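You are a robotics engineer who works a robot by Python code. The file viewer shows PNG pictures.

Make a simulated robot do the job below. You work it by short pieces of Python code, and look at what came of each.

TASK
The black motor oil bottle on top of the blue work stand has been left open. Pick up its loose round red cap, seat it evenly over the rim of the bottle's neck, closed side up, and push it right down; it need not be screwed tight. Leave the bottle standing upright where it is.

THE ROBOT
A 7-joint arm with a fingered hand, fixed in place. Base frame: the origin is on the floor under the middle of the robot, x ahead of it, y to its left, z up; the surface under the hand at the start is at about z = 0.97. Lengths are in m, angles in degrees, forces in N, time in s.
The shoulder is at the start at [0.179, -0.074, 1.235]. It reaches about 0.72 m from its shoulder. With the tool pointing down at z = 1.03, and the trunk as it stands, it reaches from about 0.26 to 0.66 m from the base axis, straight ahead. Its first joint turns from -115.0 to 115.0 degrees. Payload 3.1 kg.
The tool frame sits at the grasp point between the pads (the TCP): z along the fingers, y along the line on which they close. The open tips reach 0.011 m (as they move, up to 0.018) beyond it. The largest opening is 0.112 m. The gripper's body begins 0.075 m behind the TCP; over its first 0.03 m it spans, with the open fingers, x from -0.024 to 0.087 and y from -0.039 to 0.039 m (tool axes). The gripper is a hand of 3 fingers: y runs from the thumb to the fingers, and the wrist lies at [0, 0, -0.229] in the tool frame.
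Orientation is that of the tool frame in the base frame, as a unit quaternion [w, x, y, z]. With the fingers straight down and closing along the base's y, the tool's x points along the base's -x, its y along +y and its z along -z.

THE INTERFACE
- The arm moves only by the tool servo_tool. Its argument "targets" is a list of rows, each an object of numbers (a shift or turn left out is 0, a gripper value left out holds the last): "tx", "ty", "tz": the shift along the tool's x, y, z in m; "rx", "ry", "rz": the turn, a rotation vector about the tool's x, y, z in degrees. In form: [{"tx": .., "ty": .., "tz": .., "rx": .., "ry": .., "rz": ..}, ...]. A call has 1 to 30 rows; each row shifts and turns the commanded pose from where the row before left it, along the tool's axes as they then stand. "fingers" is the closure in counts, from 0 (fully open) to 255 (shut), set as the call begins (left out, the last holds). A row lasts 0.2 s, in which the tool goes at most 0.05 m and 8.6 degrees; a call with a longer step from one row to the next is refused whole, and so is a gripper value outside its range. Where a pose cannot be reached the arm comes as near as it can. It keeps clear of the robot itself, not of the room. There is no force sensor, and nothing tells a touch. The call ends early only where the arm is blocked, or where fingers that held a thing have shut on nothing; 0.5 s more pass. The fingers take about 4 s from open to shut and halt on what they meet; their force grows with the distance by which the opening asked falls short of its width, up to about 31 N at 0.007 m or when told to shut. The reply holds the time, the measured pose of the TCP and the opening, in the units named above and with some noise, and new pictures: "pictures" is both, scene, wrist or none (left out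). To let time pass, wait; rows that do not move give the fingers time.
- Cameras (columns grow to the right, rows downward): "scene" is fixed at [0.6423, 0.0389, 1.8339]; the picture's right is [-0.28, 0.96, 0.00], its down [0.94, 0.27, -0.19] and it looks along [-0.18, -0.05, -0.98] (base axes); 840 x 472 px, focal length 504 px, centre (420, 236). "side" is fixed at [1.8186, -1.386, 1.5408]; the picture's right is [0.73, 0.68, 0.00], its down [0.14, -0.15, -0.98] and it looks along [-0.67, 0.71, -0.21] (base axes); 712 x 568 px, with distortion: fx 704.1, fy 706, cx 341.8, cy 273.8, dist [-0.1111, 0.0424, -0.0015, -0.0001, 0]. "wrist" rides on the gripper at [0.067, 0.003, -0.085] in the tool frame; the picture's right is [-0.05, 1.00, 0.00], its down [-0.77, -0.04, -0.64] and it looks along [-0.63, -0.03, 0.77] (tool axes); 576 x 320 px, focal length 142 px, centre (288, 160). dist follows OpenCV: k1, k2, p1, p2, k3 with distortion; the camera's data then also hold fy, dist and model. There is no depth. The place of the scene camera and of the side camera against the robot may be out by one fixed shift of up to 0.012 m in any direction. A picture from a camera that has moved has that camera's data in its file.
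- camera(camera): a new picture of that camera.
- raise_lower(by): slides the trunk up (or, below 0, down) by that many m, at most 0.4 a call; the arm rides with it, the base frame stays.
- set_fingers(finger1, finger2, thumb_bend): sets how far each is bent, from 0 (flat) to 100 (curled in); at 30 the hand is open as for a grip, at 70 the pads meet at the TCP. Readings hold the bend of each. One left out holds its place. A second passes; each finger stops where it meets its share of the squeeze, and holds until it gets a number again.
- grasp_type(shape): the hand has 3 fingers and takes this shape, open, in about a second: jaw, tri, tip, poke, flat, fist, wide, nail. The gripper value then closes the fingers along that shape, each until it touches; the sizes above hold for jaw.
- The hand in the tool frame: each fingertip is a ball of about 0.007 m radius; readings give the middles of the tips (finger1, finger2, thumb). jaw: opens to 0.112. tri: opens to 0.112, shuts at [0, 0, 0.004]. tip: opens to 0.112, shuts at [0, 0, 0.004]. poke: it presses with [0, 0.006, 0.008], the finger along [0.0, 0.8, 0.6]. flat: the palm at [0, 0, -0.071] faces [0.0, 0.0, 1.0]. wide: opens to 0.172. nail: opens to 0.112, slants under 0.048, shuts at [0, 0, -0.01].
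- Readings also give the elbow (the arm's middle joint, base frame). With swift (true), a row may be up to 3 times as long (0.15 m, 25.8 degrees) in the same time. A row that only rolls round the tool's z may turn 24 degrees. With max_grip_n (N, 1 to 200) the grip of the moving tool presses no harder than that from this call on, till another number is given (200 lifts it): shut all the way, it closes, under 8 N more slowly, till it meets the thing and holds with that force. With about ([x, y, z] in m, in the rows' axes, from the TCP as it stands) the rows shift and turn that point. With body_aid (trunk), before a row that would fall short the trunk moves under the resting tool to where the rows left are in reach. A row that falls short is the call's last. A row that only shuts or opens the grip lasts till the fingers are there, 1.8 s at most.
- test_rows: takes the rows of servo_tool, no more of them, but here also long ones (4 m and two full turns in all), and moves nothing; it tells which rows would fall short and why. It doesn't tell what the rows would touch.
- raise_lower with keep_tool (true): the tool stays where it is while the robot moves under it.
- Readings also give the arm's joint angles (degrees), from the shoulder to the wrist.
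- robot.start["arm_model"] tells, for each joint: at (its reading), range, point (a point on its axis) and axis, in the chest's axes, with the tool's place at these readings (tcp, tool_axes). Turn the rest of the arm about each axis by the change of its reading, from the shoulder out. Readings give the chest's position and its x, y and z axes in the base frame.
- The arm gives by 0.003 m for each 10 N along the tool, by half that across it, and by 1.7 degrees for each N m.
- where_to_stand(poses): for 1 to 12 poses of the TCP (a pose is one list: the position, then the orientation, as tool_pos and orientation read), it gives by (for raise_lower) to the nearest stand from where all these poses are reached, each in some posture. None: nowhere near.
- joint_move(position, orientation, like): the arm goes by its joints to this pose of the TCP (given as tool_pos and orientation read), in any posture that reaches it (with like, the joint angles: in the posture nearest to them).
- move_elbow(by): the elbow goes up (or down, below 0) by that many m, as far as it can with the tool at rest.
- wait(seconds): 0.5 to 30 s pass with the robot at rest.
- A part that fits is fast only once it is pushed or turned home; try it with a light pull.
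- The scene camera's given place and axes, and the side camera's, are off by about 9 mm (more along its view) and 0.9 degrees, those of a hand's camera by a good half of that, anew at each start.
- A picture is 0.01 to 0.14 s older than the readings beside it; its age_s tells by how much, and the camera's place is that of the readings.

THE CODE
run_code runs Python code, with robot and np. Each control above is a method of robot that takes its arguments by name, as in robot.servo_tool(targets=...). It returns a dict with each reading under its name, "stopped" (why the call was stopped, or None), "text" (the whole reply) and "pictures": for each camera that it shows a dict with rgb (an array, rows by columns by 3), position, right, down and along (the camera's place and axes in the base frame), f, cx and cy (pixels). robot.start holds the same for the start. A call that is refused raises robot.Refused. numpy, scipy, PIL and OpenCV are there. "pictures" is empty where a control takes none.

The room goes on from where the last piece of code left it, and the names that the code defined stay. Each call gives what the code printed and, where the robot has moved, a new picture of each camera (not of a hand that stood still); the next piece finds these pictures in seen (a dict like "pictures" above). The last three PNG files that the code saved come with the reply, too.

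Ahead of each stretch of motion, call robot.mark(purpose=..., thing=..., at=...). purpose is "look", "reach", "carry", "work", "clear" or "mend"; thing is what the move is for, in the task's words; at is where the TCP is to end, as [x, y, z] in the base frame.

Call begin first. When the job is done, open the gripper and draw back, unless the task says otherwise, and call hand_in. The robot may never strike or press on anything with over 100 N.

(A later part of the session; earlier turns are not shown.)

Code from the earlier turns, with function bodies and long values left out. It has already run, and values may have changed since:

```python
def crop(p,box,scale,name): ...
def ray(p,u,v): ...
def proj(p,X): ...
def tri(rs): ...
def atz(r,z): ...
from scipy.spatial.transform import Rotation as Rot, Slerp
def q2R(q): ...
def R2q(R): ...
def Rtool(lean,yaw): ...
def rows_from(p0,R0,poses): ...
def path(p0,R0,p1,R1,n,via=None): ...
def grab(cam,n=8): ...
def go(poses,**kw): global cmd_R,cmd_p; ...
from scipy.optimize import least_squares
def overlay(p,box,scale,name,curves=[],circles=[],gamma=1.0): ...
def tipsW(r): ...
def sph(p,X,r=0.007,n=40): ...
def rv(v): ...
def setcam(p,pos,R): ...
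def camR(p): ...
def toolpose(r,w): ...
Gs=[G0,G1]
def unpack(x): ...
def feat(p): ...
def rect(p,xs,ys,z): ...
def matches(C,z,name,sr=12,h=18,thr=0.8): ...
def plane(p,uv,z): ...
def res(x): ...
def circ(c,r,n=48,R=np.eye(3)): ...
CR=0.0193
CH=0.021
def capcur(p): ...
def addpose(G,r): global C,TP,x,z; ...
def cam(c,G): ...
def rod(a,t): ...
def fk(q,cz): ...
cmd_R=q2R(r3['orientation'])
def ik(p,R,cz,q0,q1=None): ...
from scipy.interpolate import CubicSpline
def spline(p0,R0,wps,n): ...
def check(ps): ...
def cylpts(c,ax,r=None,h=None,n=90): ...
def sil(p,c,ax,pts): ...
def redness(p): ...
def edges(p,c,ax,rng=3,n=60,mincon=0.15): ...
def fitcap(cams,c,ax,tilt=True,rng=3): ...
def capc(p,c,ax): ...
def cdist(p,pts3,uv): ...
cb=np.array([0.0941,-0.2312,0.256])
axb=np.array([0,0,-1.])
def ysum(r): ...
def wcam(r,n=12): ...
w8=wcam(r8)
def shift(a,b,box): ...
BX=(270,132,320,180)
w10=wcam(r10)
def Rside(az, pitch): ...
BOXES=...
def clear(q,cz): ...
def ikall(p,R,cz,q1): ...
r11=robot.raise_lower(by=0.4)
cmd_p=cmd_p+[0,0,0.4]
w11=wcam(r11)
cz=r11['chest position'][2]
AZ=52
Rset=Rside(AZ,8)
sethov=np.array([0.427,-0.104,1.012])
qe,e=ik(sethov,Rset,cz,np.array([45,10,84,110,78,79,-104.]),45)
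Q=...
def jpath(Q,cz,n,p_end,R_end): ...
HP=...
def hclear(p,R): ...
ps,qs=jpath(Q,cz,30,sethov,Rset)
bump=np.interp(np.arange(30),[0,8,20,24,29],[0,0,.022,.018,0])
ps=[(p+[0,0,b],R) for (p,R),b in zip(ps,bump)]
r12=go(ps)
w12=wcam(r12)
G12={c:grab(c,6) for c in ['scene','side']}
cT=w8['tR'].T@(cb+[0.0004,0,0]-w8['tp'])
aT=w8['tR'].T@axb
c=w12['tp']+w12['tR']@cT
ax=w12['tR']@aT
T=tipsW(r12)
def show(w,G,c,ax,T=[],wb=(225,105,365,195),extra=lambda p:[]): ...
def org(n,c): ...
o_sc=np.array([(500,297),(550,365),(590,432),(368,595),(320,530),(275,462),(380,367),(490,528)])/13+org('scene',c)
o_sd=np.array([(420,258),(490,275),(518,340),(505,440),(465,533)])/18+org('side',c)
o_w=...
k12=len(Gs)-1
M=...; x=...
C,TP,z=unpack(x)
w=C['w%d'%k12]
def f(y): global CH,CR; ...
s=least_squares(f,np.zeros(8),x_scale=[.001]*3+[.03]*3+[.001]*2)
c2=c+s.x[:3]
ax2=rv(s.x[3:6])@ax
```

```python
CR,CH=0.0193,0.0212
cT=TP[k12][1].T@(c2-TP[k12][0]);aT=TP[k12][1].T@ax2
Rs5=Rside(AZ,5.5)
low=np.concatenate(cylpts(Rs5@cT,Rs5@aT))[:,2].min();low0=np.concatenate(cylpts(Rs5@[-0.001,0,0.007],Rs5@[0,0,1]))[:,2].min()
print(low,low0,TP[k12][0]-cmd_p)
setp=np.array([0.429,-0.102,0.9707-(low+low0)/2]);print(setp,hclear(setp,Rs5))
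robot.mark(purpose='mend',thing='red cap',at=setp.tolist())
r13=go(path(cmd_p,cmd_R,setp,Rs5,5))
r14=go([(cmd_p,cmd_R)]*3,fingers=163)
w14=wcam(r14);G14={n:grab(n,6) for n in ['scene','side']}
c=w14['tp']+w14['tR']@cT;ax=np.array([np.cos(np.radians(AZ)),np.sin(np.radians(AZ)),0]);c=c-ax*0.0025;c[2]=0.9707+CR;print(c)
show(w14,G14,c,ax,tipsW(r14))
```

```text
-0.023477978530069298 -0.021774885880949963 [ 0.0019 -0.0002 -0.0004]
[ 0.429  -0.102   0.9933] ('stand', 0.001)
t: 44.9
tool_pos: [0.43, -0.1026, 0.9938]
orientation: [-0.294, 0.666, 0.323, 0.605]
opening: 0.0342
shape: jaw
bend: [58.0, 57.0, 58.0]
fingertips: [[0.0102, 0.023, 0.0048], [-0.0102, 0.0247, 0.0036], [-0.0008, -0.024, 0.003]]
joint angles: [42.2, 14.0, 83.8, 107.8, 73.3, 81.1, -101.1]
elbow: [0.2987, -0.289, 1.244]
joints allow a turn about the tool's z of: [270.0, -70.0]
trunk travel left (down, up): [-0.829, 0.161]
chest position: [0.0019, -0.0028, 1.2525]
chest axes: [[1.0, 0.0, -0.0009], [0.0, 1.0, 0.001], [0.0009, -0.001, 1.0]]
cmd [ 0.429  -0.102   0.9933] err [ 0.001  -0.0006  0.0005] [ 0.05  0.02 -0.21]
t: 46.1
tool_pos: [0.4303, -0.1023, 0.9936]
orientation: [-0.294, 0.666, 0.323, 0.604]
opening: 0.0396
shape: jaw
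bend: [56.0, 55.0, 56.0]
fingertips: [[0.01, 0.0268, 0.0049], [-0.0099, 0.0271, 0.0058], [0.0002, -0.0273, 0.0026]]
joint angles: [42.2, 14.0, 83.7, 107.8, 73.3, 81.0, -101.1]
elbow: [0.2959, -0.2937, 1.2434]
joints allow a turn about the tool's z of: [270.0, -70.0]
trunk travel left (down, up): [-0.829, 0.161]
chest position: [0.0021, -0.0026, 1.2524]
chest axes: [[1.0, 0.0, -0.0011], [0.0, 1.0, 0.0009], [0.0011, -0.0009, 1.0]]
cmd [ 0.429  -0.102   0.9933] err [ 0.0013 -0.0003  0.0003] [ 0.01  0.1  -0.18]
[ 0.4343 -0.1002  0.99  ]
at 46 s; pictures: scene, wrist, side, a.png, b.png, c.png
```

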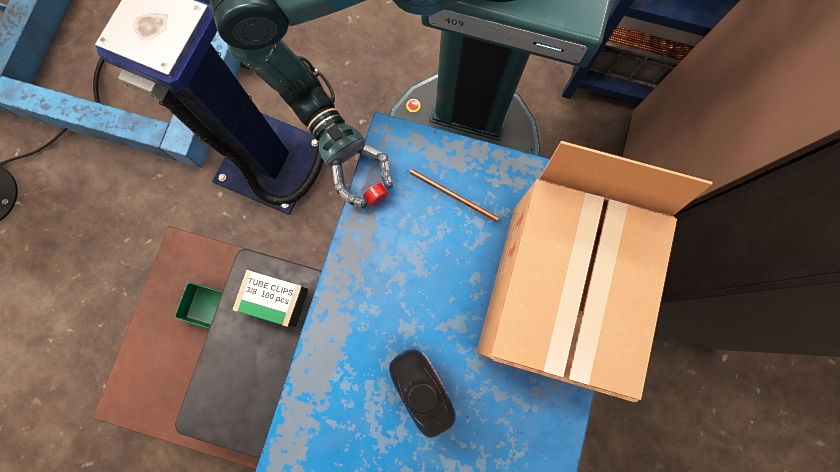

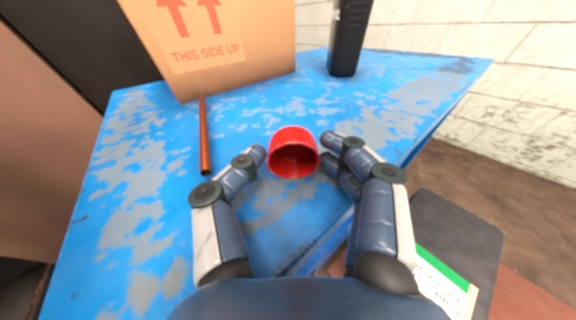

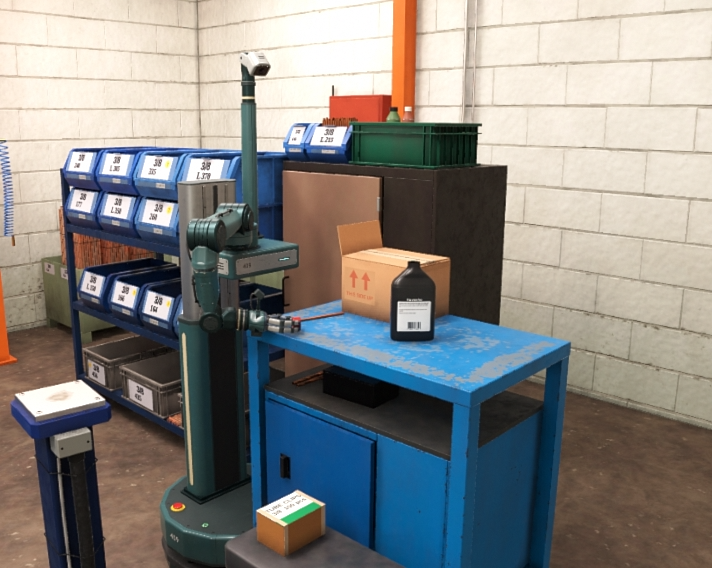

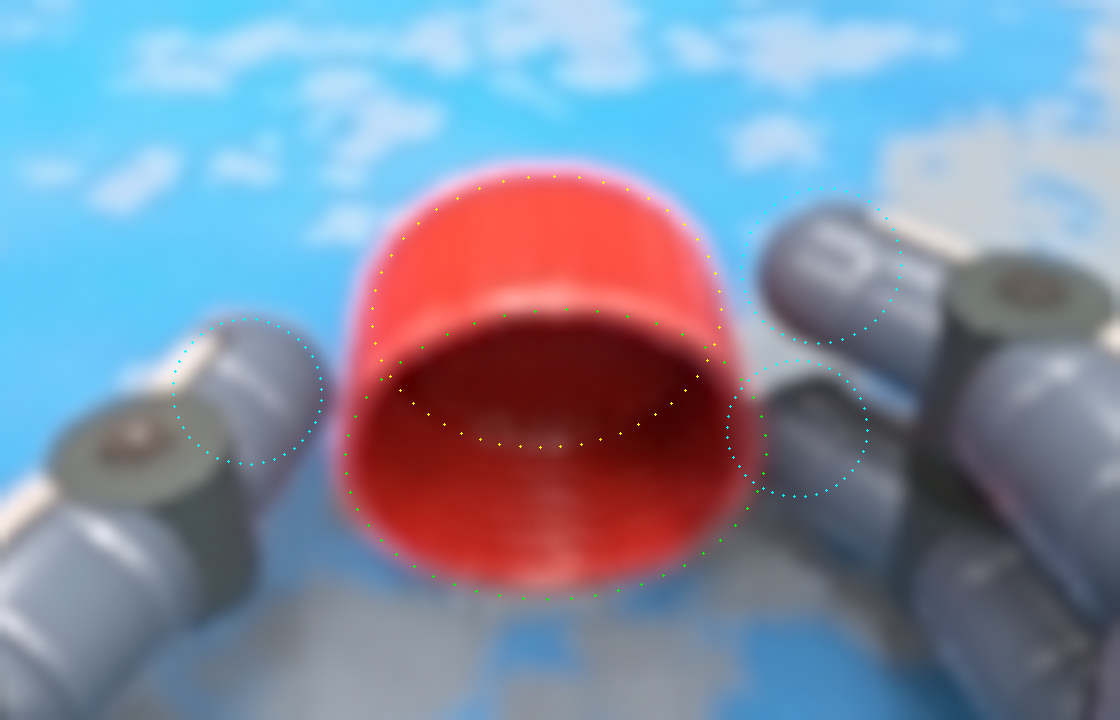

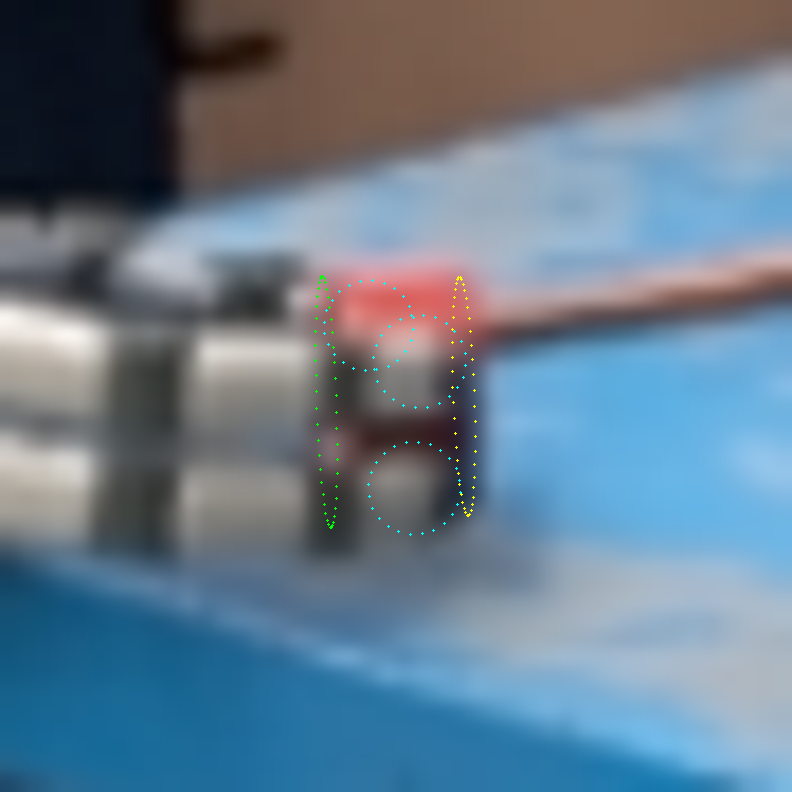

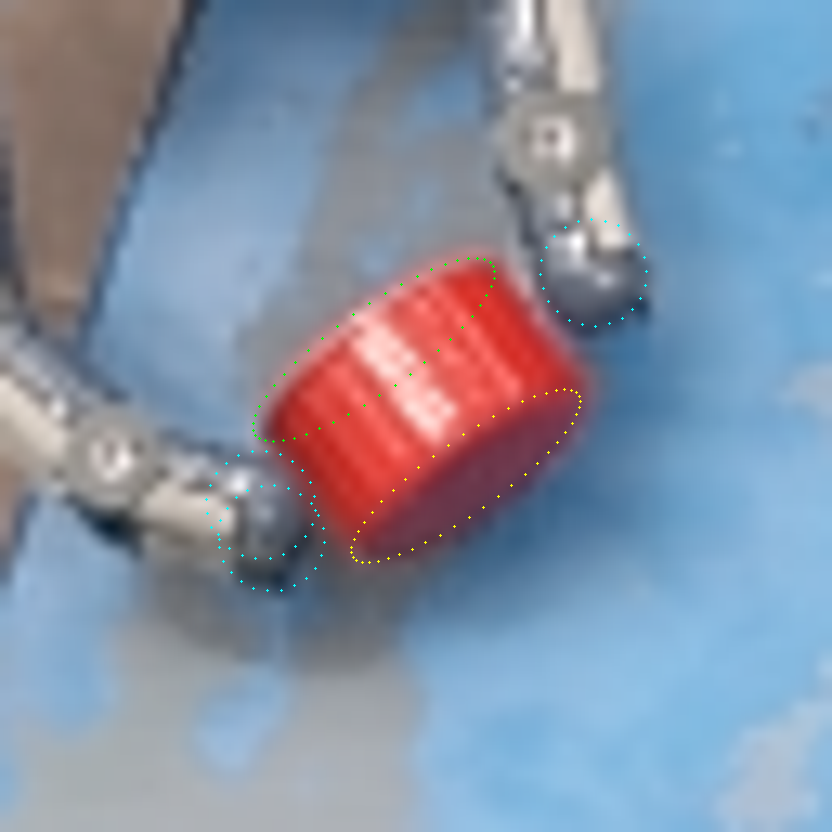

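```python
robot.mark(purpose='mend',thing='red cap',at=cmd_p.tolist())
r15=go([(cmd_p,cmd_R)],fingers=115)
w15=wcam(r15);G15={n:grab(n,6) for n in ['scene','side']}
print(shift(w14,w15,(272,130,316,178)))
cw=np.array([0.4341,-0.0996,0.9902]);aw=ax.copy()
show(w15,G15,cw,aw,tipsW(r15))
Rget=Rside(51-180,26);getp=cw-Rget@[0,0.0003,0.004];gethov=getp+[0.004,0.005,0.034]
cz=r15['chest position'][2]
qe,e=ik(gethov,Rget,cz,np.array([-5,-2,75,80,-38,81,-107.]),-3);print(qe,e)
q=np.array(r15['joint angles']);Q=[q]
for pp,az_,pt,q1 in [(cmd_p+[-0.002,-0.002,0.04],55,12,42),([0.425,-0.11,1.075],95,42,35),([0.43,-0.105,1.085],160,55,17),([0.436,-0.097,1.065],212,38,2)]:
    q,e=ik(np.array(pp),Rside(az_,pt),cz,q,q1);Q.append(q);print(q.round(0),e)
Q=np.array(Q+[qe])
ps,qs=jpath(Q,cz,30,gethov,Rget)
for (p,R),q in zip(ps,qs): print(p.round(3),R[:,2].round(2),q.round(0),clear(q,cz),hclear(p,R))
check(ps)
```

```text
t: 46.9
tool_pos: [0.4303, -0.1023, 0.9936]
orientation: [-0.294, 0.666, 0.323, 0.604]
opening: 0.061
shape: jaw
bend: [48.0, 48.0, 48.0]
fingertips: [[0.01, 0.037, 0.0045], [-0.0098, 0.0374, 0.0043], [-0.0002, -0.0379, 0.0024]]
joint angles: [42.2, 14.0, 83.7, 107.8, 73.3, 81.0, -101.1]
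elbow: [0.2959, -0.2936, 1.2447]
joints allow a turn about the tool's z of: [270.0, -70.0]
trunk travel left (down, up): [-0.829, 0.161]
chest position: [0.0021, -0.0026, 1.2524]
chest axes: [[1.0, 0.0, -0.0011], [0.0, 1.0, 0.0009], [0.0011, -0.0009, 1.0]]
cmd [ 0.429  -0.102   0.9933] err [ 0.0013 -0.0003  0.0003] [ 0.01  0.1  -0.18]
[0.03 0.02 1.  ]
[  -3.0002   -6.1882   69.0864   80.8929  -36.8611   87.5208 -109.5638] 2.2713086473221126e-07
[ 42.  13.  68. 119.  71.  76. -97.] 1.0853092736816829e-06
[ 35.   2.  43. 106.  35.  72. -66.] 2.3567760191306624e-06
[ 17.  -0.  43.  89.   2.  82. -88.] 1.6168646996860532e-06
[   2.   -2.   56.   83.  -24.   89. -110.] 1.5332226852771983e-06
min rows 24.056861630882235
[ 0.429 -0.106  1.003] [ 0.64  0.76 -0.12] [  42.   15.   80.  113.   75.   80. -103.] ('stand', 0.018) ('stand', 0.01)
[ 0.427 -0.106  1.025] [ 0.61  0.77 -0.18] [  42.   14.   71.  119.   74.   77. -100.] ('stand', 0.043) ('stand', 0.032)
[ 0.425 -0.103  1.038] [ 0.51  0.83 -0.24] [ 42.  12.  65. 119.  69.  75. -93.] ('chest', 0.061) ('stand', 0.044)
[ 0.424 -0.101  1.047] [ 0.41  0.86 -0.3 ] [ 41.  10.  60. 117.  63.  74. -87.] ('chest', 0.061) ('stand', 0.052)
[ 0.422 -0.101  1.053] [ 0.31  0.88 -0.37] [ 40.   8.  56. 115.  58.  73. -81.] ('chest', 0.061) ('stand', 0.058)
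[ 0.421 -0.102  1.059] [ 0.21  0.87 -0.44] [ 39.   7.  52. 113.  52.  72. -76.] ('chest', 0.061) ('stand', 0.063)
[ 0.421 -0.104  1.064] [ 0.12  0.85 -0.52] [ 38.   5.  48. 111.  47.  72. -72.] ('chest', 0.061) ('stand', 0.068)
[ 0.422 -0.107  1.069] [ 0.03  0.81 -0.59] [ 37.   4.  46. 109.  42.  72. -68.] ('chest', 0.062) ('stand', 0.072)
[ 0.424 -0.11   1.073] [-0.04  0.76 -0.65] [ 36.   2.  43. 107.  37.  72. -66.] ('chest', 0.062) ('stand', 0.077)
[ 0.426 -0.112  1.077] [-0.11  0.7  -0.7 ] [ 34.   1.  42. 104.  32.  72. -65.] ('chest', 0.062) ('stand', 0.081)
[ 0.427 -0.113  1.08 ] [-0.17  0.65 -0.74] [ 32.   1.  40. 102.  28.  73. -66.] ('chest', 0.063) ('stand', 0.085)
[ 0.429 -0.113  1.083] [-0.23  0.59 -0.77] [ 30.   0.  40. 100.  24.  74. -67.] ('chest', 0.063) ('stand', 0.087)
[ 0.43  -0.112  1.085] [-0.28  0.53 -0.8 ] [ 28.   0.  40.  98.  20.  75. -69.] ('chest', 0.064) ('stand', 0.089)
[ 0.43  -0.111  1.086] [-0.33  0.48 -0.81] [ 26.   0.  40.  96.  17.  77. -72.] ('chest', 0.065) ('stand', 0.091)
[ 0.431 -0.11   1.086] [-0.38  0.42 -0.82] [ 24.  -0.  40.  95.  13.  78. -75.] ('chest', 0.065) ('stand', 0.091)
[ 0.431 -0.109  1.086] [-0.43  0.36 -0.83] [ 22.  -0.  41.  93.  10.  79. -79.] ('chest', 0.066) ('stand', 0.092)
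[ 0.43  -0.107  1.086] [-0.47  0.3  -0.83] [ 20.  -0.  42.  91.   7.  80. -82.] ('chest', 0.066) ('stand', 0.091)
[ 0.43  -0.106  1.085] [-0.52  0.23 -0.82] [ 18.  -0.  43.  90.   3.  82. -86.] ('chest', 0.067) ('stand', 0.09)
[ 0.429 -0.105  1.084] [-0.56  0.16 -0.81] [ 16.  -0.  44.  89.   0.  83. -89.] ('chest', 0.067) ('stand', 0.089)
[ 0.429 -0.104  1.082] [-0.59  0.09 -0.8 ] [ 14.  -0.  45.  88.  -3.  84. -93.] ('chest', 0.068) ('stand', 0.087)
[ 0.429 -0.103  1.081] [-0.62  0.01 -0.78] [ 12.  -0.  47.  87.  -7.  85. -96.] ('chest', 0.068) ('stand', 0.085)
[ 0.429 -0.102  1.079] [-0.65 -0.07 -0.76] [ 10.  -1.  48.  86. -10.  86. -99.] ('chest', 0.068) ('stand', 0.083)
[ 0.43  -0.101  1.076] [-0.67 -0.15 -0.73] [   8.   -1.   50.   85.  -14.   87. -103.] ('chest', 0.069) ('stand', 0.08)
[ 0.432 -0.1    1.073] [-0.68 -0.24 -0.7 ] [   6.   -1.   52.   84.  -17.   88. -105.] ('bottle', 0.056) ('stand', 0.077)
[ 0.433 -0.099  1.07 ] [-0.68 -0.33 -0.66] [   4.   -2.   54.   83.  -21.   88. -108.] ('bottle', 0.038) ('stand', 0.073)
[ 0.436 -0.097  1.065] [-0.67 -0.42 -0.61] [   2.   -2.   56.   83.  -24.   89. -110.] ('bottle', 0.026) ('stand', 0.069)
[ 0.439 -0.095  1.057] [-0.65 -0.51 -0.56] [   0.   -3.   60.   82.  -28.   89. -112.] ('bottle', 0.023) ('stand', 0.061)
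[ 0.441 -0.094  1.046] [-0.62 -0.6  -0.51] [  -2.   -4.   64.   81.  -32.   88. -112.] ('bottle', 0.028) ('stand', 0.05)
[ 0.441 -0.092  1.033] [-0.58 -0.67 -0.46] [  -3.   -6.   67.   81.  -35.   88. -110.] ('box', 0.027) ('stand', 0.038)
[ 0.441 -0.092  1.026] [-0.57 -0.7  -0.44] [  -3.   -6.   69.   81.  -37.   88. -110.] ('box', 0.019) ('stand', 0.03)
max step 0.0223 7.36
every row is in reach
fingertips at the last pose, as now bent (base frame): [[0.407, -0.075, 1.031], [0.413, -0.068, 1.013], [0.47, -0.117, 1.023]]
at 47 s; pictures: scene, wrist, side, a.png, b.png, c.png
```

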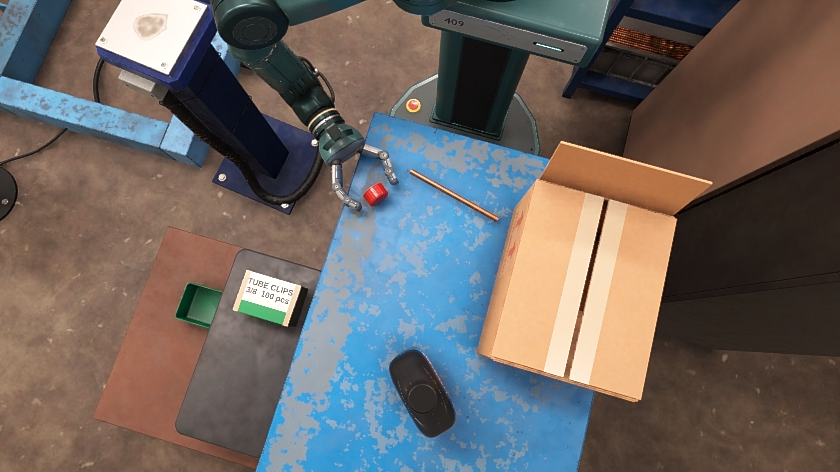

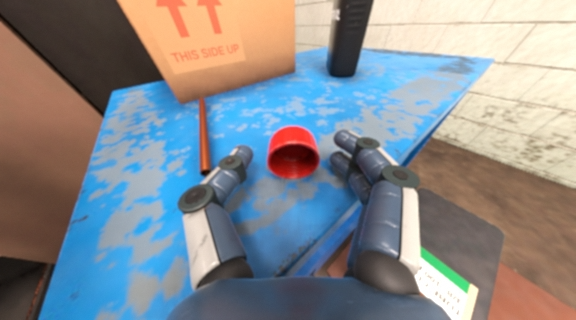

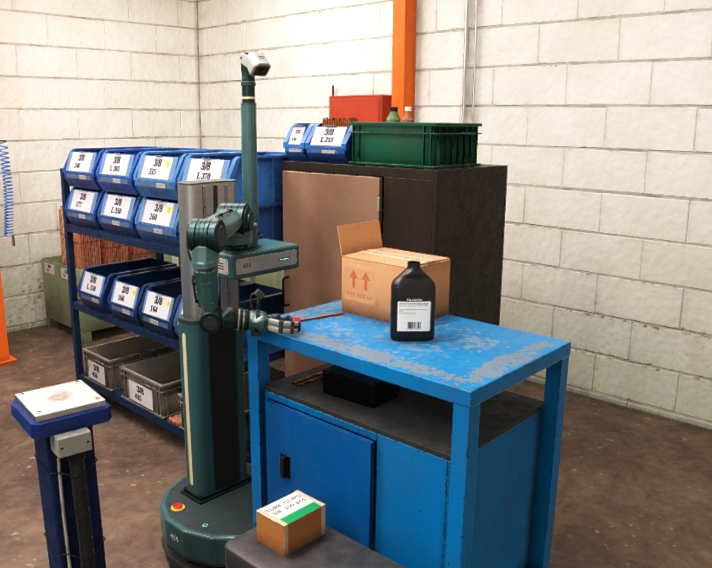

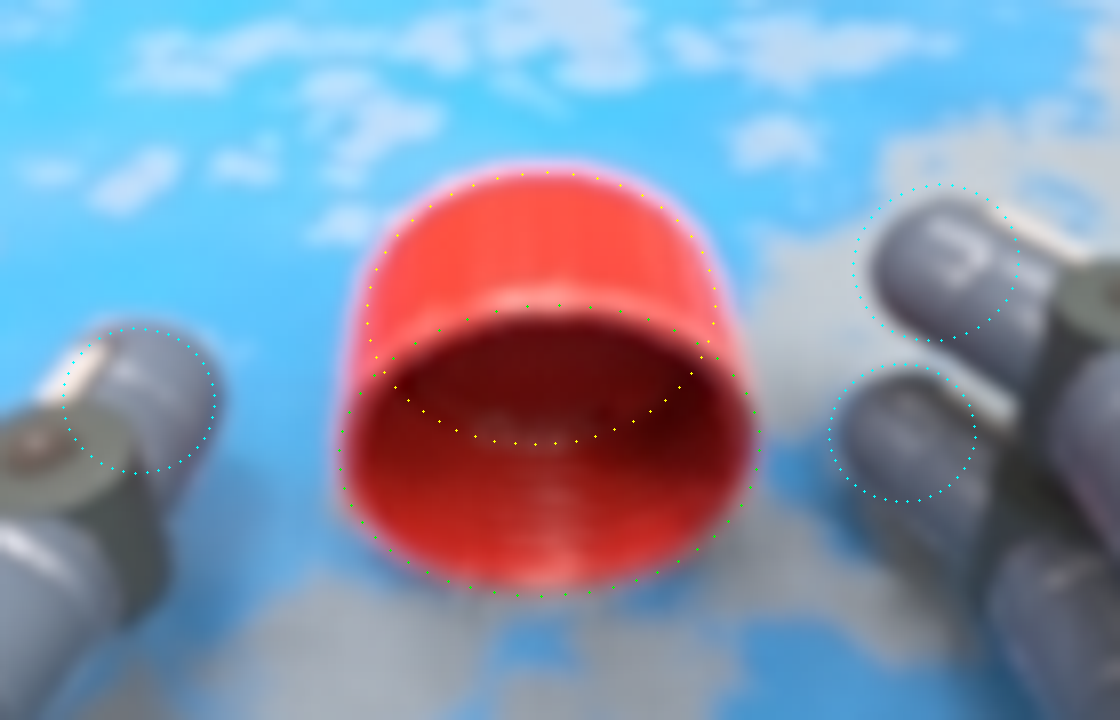

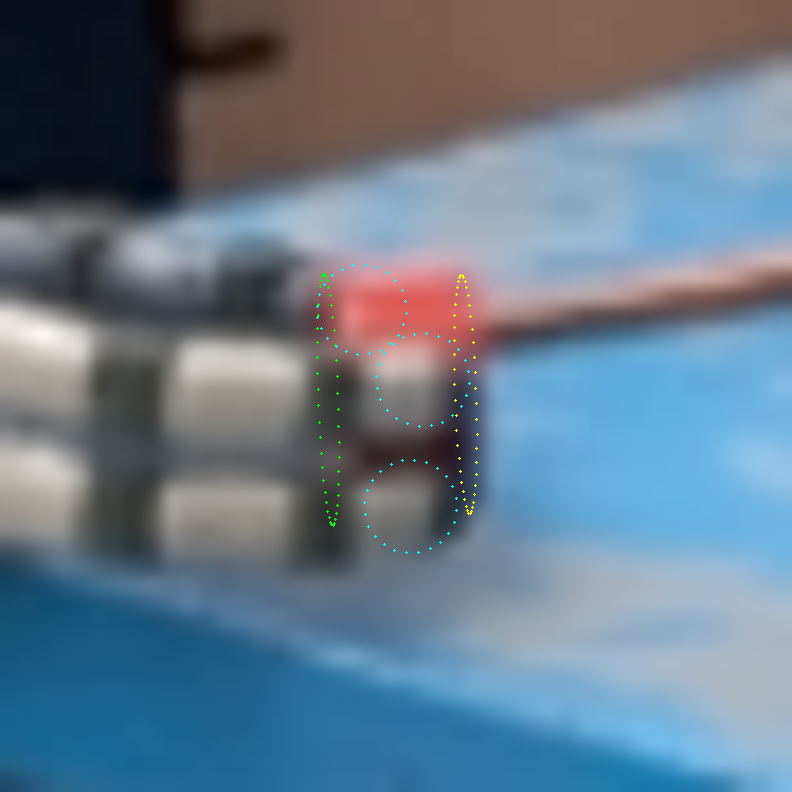

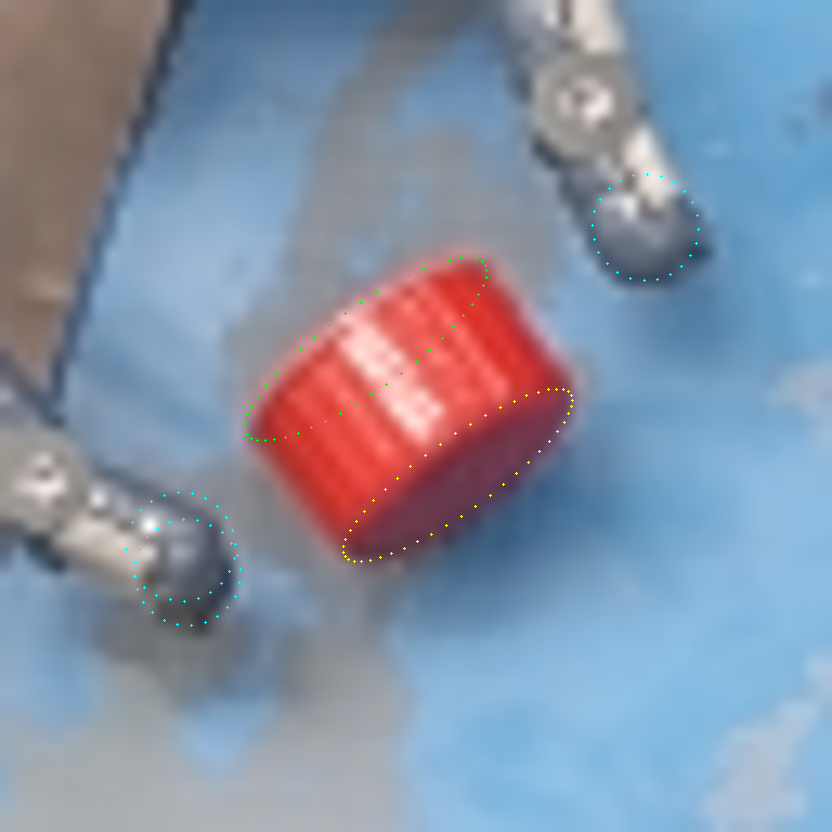

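```python
gethov=getp+[0,0,0.034]
qe,e=ik(gethov,Rget,cz,qe,-3);Q[-1]=qe
Q[-2],e=ik(np.array([0.432,-0.100,1.065]),Rside(212,39),cz,Q[-2],2)
ps,qs=jpath(Q,cz,29,gethov,Rget)
ps=[(cmd_p+[0,0,0.004],cmd_R),(cmd_p+[0,0,0.015],cmd_R)]+ps[1:]
print(min(clear(q,cz)[1] for q in qs[3:]))
assert check(ps)
robot.mark(purpose='mend',thing='red cap',at=getp.tolist())
r16=go(ps)
w16=wcam(r16);G16={n:grab(n,6) for n in ['scene','side']}
print(clear(r16['joint angles'],cz))
show(w16,G16,cw,aw,tipsW(r16),wb=(225,115,365,225))
```

```text
min rows 24.085507791343264
0.024
max step 0.018 7.64
every row is in reach
fingertips at the last pose, as now bent (base frame): [[0.403, -0.08, 1.031], [0.409, -0.073, 1.013], [0.465, -0.122, 1.023]]
t: 54.1
tool_pos: [0.4364, -0.0967, 1.0224]
orientation: [-0.478, -0.367, 0.765, -0.226]
opening: 0.0617
shape: jaw
bend: [48.0, 48.0, 48.0]
fingertips: [[0.01, 0.037, 0.0045], [-0.0098, 0.0374, 0.0043], [-0.0002, -0.0379, 0.0024]]
joint angles: [14.5, -29.1, 70.0, 78.0, -32.0, 90.5, -108.6]
elbow: [0.4253, 0.0223, 1.3004]
joints allow a turn about the tool's z of: [280.0, -60.0]
trunk travel left (down, up): [-0.829, 0.161]
chest position: [0.0035, 0.0015, 1.2514]
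chest axes: [[1.0, 0.0, -0.0021], [0.0, 1.0, -0.001], [0.0021, 0.001, 1.0]]
cmd [ 0.4366 -0.097   1.026 ] err [-0.0002  0.0003 -0.0036] [0.29 0.14 0.08]
('box', 0.025)
at 54 s; pictures: scene, wrist, side, a.png, b.png, c.png
```

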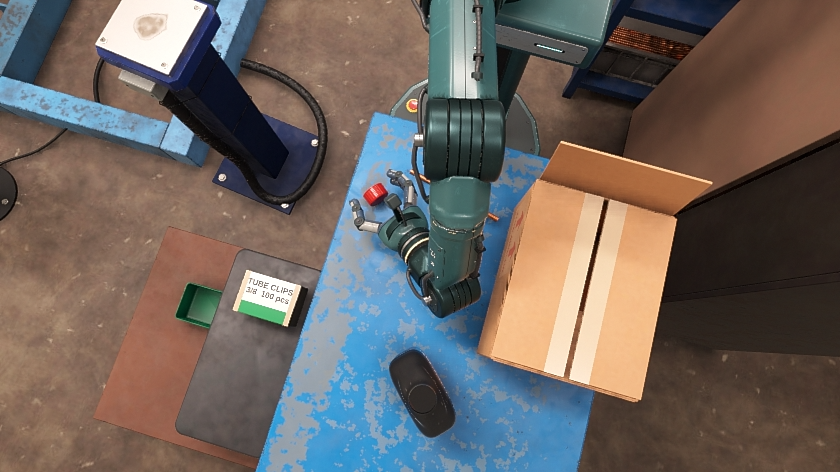

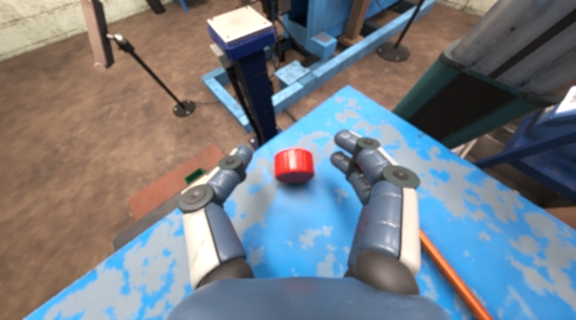

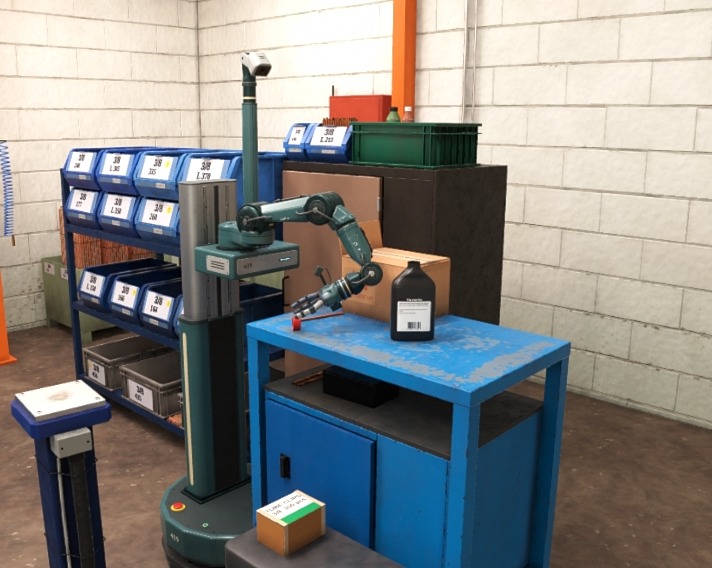

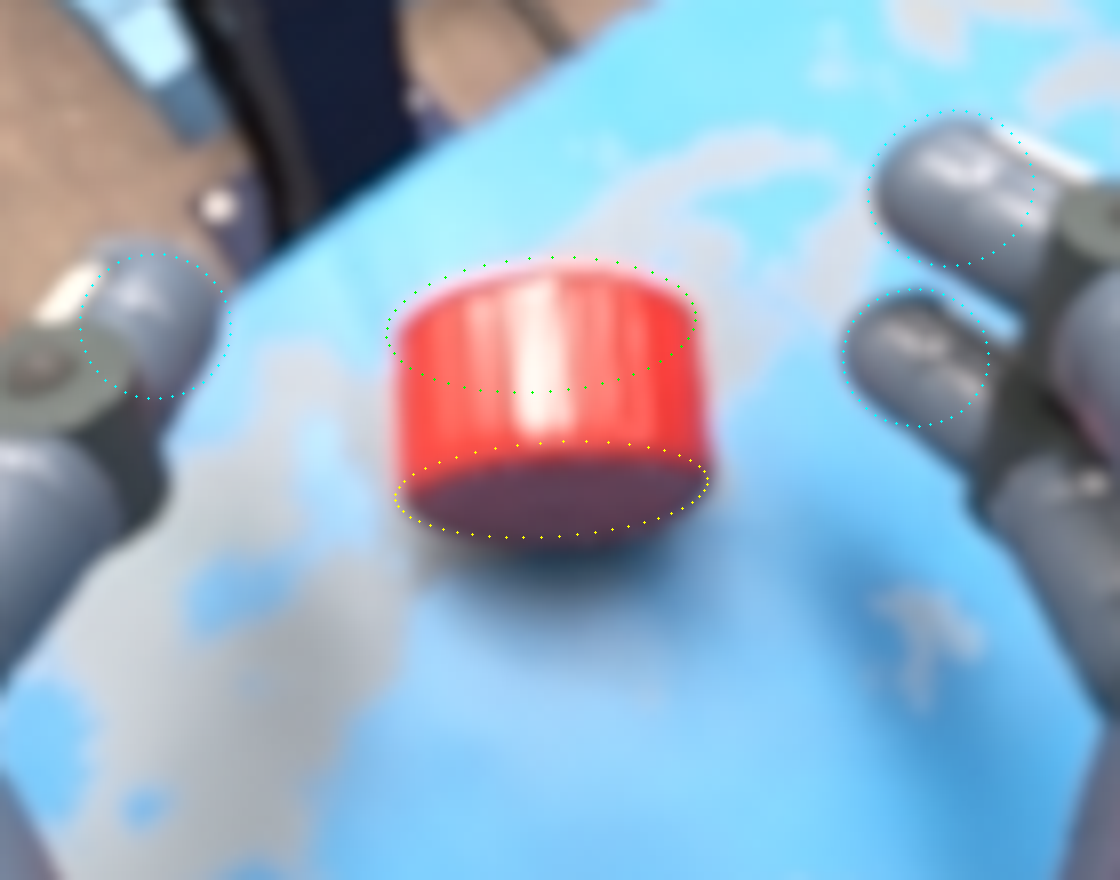

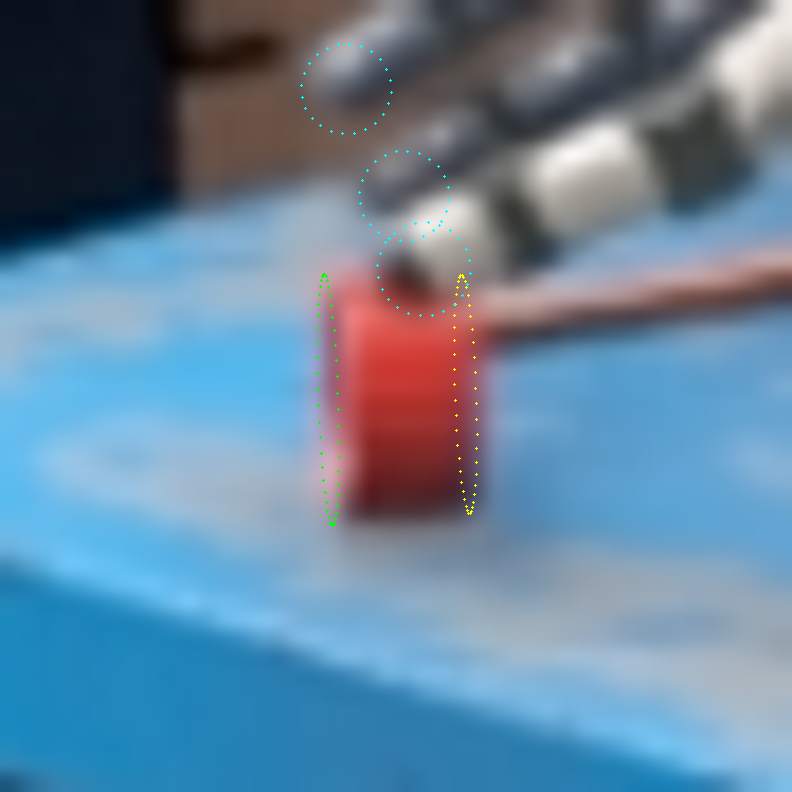

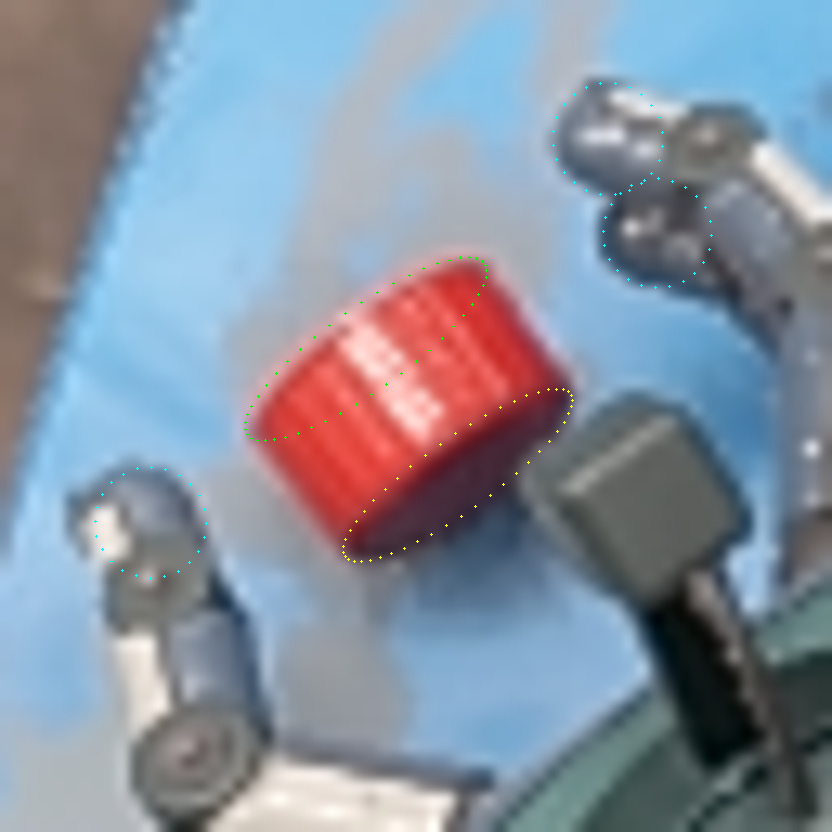

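```python
def recal(names):
    global x,C,TP,z,M
    for it in range(2):
        C,TP,z=unpack(x)
        for n in names: M[n]=matches(C,z,n,sr=6,h=18,thr=.8)
        s=least_squares(res,x,loss='soft_l1',x_scale=0.003);x=s.x
    C,TP,z=unpack(x);print({n:len(m) for n,m in M.items()},s.cost);print(x[:18].reshape(-1,6),z,x[-6:])
G16['wrist']=grab('wrist',12);addpose(G16,r16);k16=len(Gs)-1;recal(['w%d'%k16])
off=TP[k16][0]-cmd_p;print('offset',off)
cw=np.array([0.4343,-0.0995,0.9903])
getp=cw-Rget@[0,0.0004,0.0036]-off;print(getp)
robot.mark(purpose='mend',thing='red cap',at=getp.tolist())
r17=go(path(cmd_p,cmd_R,getp,Rget,5))
G17={n:grab(n,12 if n=='wrist' else 6) for n in ['scene','side','wrist']};addpose(G17,r17);k17=len(Gs)-1;recal(['w%d'%k17])
print('cap in tool',TP[k17][1].T@(cw-TP[k17][0]),TP[k17][1].T@aw)
show(C['w%d'%k17],G17,cw,aw,tipsW(r17))
```

```text
{'w0': 144, 'w1': 62, 'w2': 29, 'w6': 131, 'side': 98, 'w7': 18} 140.08422034537568
[[-0.0067 -0.0031 -0.0083  0.0036 -0.0014  0.0037]
 [-0.0078  0.0037 -0.0066  0.0022 -0.0028  0.0026]
 [-0.0008 -0.0037  0.0004 -0.0045 -0.0049  0.0024]] 0.9706389802073851 [ 0.0001 -0.0002  0.0008  0.0006  0.0002 -0.0003]
offset [ 0.0002 -0.     -0.0024]
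[ 0.4364 -0.0972  0.9942]
t: 55.5
tool_pos: [0.4381, -0.0977, 0.9914]
orientation: [-0.479, -0.365, 0.766, -0.224]
opening: 0.0617
shape: jaw
bend: [48.0, 48.0, 48.0]
fingertips: [[0.01, 0.037, 0.0045], [-0.0098, 0.0374, 0.0043], [-0.0002, -0.0379, 0.0024]]
joint angles: [13.1, -27.0, 76.7, 73.0, -32.5, 89.0, -107.9]
elbow: [0.4261, 0.0237, 1.2751]
joints allow a turn about the tool's z of: [280.0, -60.0]
trunk travel left (down, up): [-0.829, 0.161]
chest position: [0.0037, 0.0016, 1.2514]
chest axes: [[1.0, 0.0, -0.0022], [0.0, 1.0, -0.001], [0.0022, 0.001, 1.0]]
cmd [ 0.4364 -0.0972  0.9942] err [ 0.0017 -0.0005 -0.0028] [ 0.34  0.2  -0.28]
{'w0': 144, 'w1': 62, 'w2': 29, 'w6': 131, 'side': 98, 'w7': 18, 'w8': 20} 143.91109804588376
[[-0.0067 -0.003  -0.008   0.0035 -0.0015  0.0037]
 [-0.0069  0.0028 -0.0065  0.0021 -0.0028  0.0026]
 [-0.0007 -0.0037  0.0004 -0.0043 -0.0049  0.0023]] 0.970366034080175 [-0.      0.0001  0.0006  0.0003  0.0004  0.0011]
cap in tool [-0.0003  0.0016  0.0035] [-0.4401  0.0194 -0.8978]
at 56 s; pictures: scene, wrist, side, a.png, b.png, c.png
```

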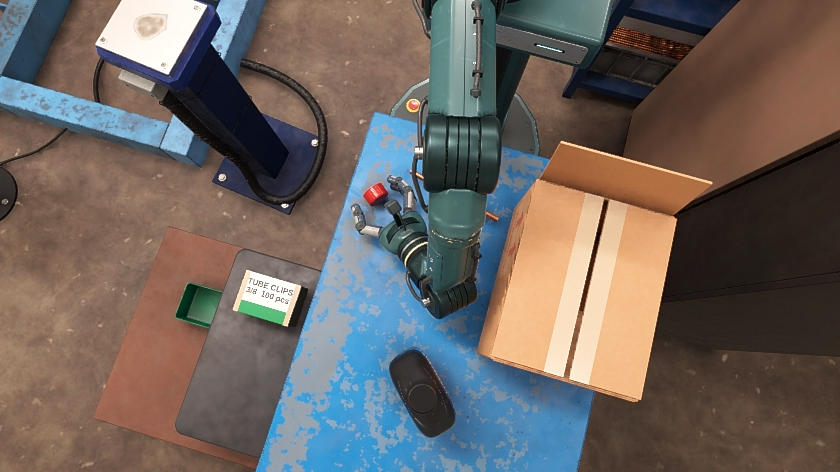

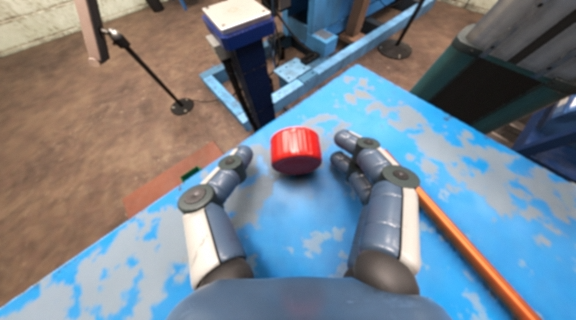

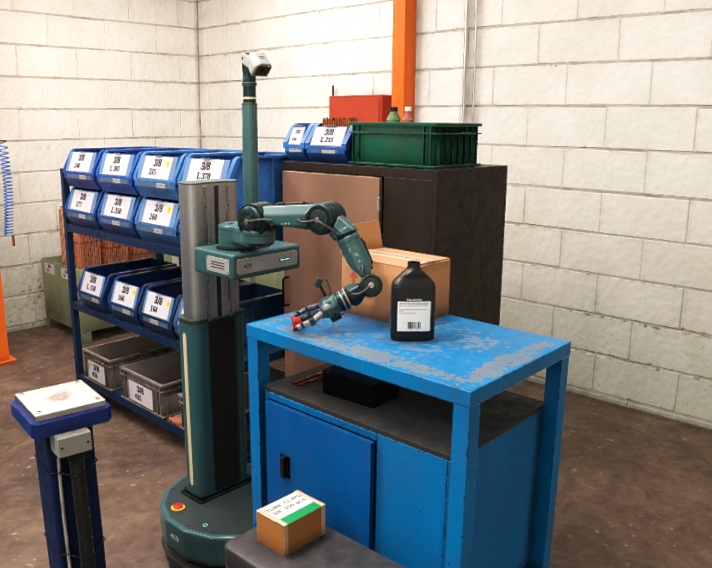

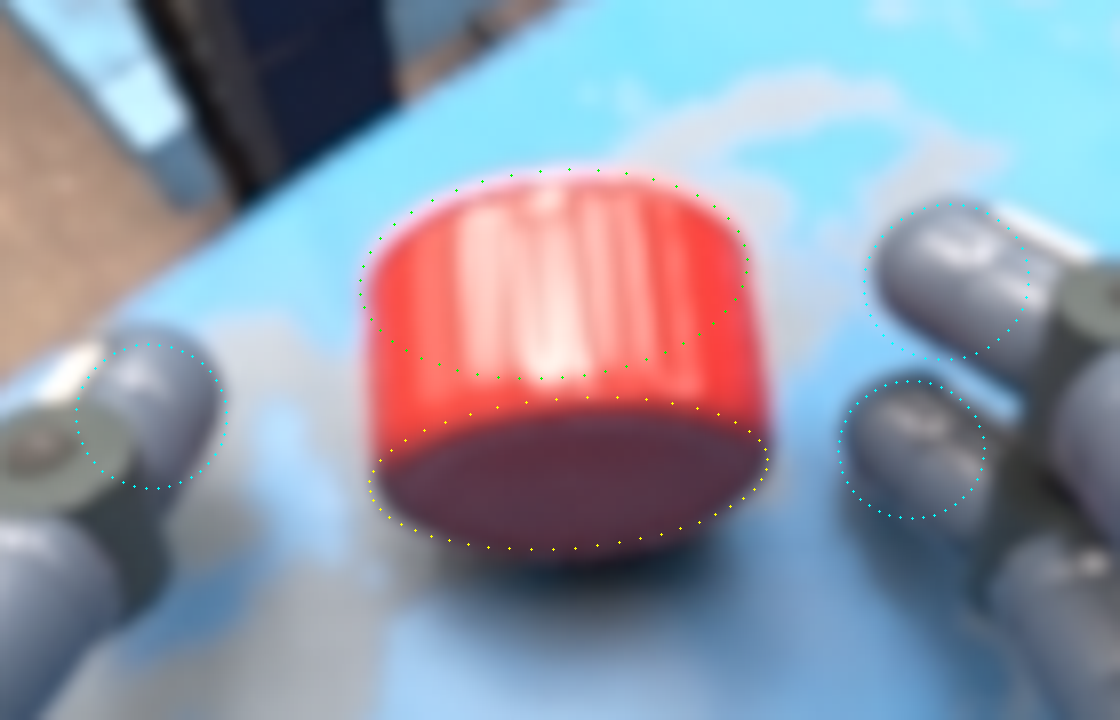

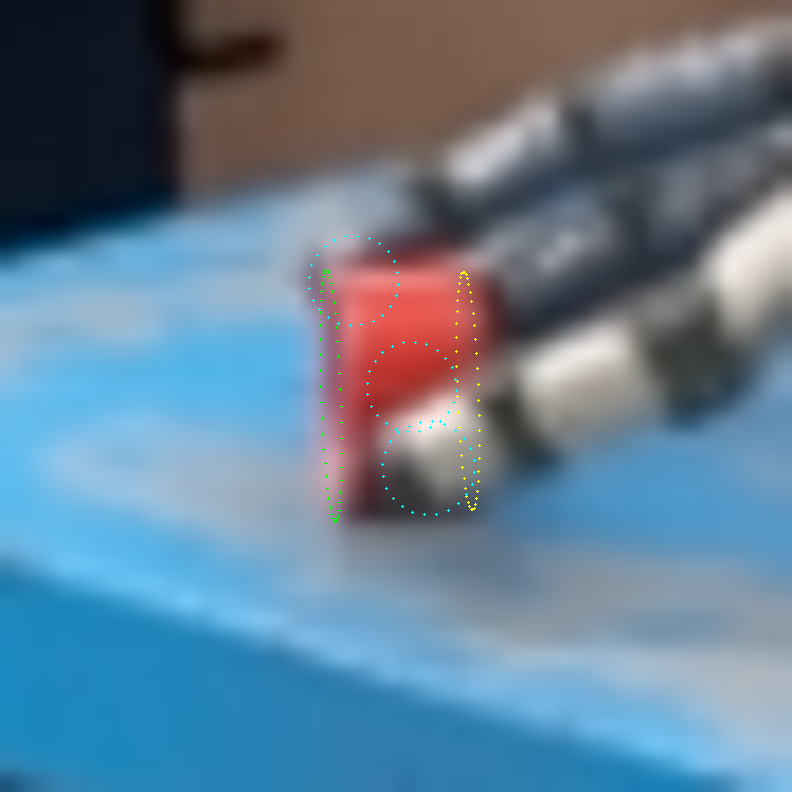

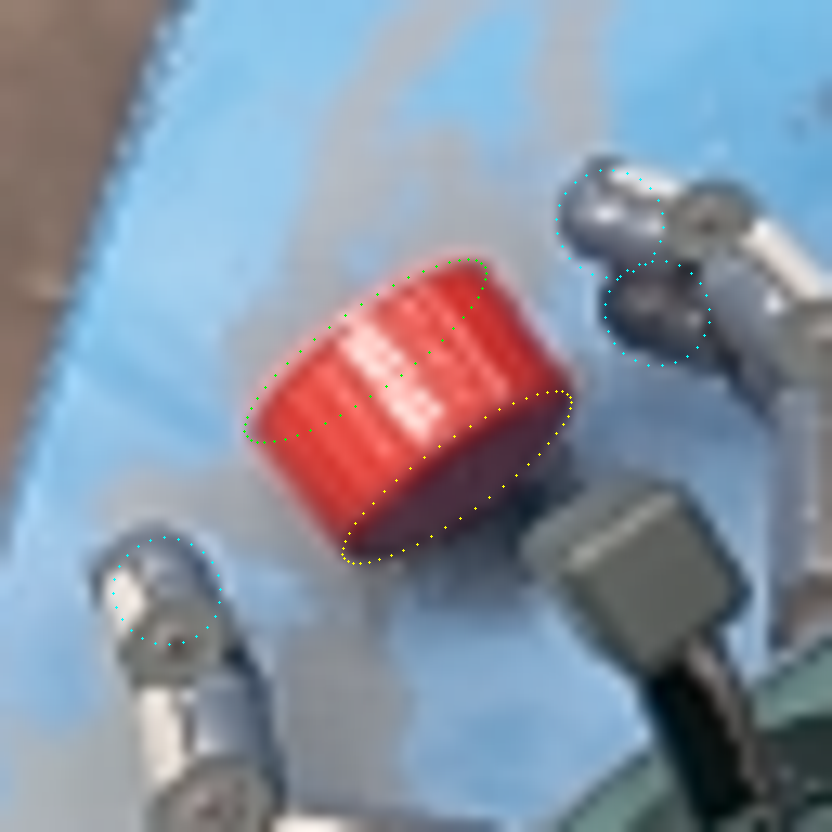

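```python
tgt=cmd_p+Rget[:,1]*0.001+aw*0.001
robot.mark(purpose='mend',thing='red cap',at=tgt.tolist())
r18=go([(tgt,Rget)]*8,fingers=180,max_grip_n=3)
G18={n:grab(n,12 if n=='wrist' else 6) for n in ['scene','side','wrist']};addpose(G18,r18);k18=len(Gs)-1;recal(['w%d'%k18])
print('cap in tool',TP[k18][1].T@(cw-TP[k18][0]),TP[k18][1].T@aw,ysum(r18))
show(C['w%d'%k18],G18,cw,aw,tipsW(r18))
```

```text
t: 57.2
tool_pos: [0.4377, -0.0965, 0.9923]
orientation: [-0.479, -0.365, 0.766, -0.224]
opening: 0.0342
shape: jaw
bend: [58.0, 58.0, 58.0]
fingertips: [[0.01, 0.022, 0.0041], [-0.0097, 0.024, 0.004], [0.0, -0.0254, 0.0024]]
joint angles: [13.0, -27.1, 76.5, 73.1, -32.4, 89.0, -108.0]
elbow: [0.4261, 0.0237, 1.2751]
joints allow a turn about the tool's z of: [280.0, -60.0]
trunk travel left (down, up): [-0.829, 0.161]
chest position: [0.0035, 0.0017, 1.2514]
chest axes: [[1.0, 0.0, -0.0021], [0.0, 1.0, -0.0012], [0.0021, 0.0012, 1.0]]
cmd [ 0.4363 -0.0958  0.9942] err [ 0.0014 -0.0007 -0.0019] [ 0.34  0.2  -0.28]
{'w0': 144, 'w1': 62, 'w2': 29, 'w6': 131, 'side': 98, 'w7': 18, 'w8': 20, 'w9': 20} 147.98922480817146
[[-0.0066 -0.003  -0.0081  0.0034 -0.0014  0.0033]
 [-0.0075  0.0026 -0.0065  0.0021 -0.0028  0.0023]
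 [-0.0007 -0.0036  0.0004 -0.004  -0.005   0.0025]] 0.9704030540093934 [ 0.     -0.0001 -0.0001 -0.0001 -0.0008  0.0022]
cap in tool [-0.0005  0.0011  0.0048] [-0.4408  0.0181 -0.8974] 0.0484
at 57 s; pictures: scene, wrist, side, a.png, b.png, c.png
```

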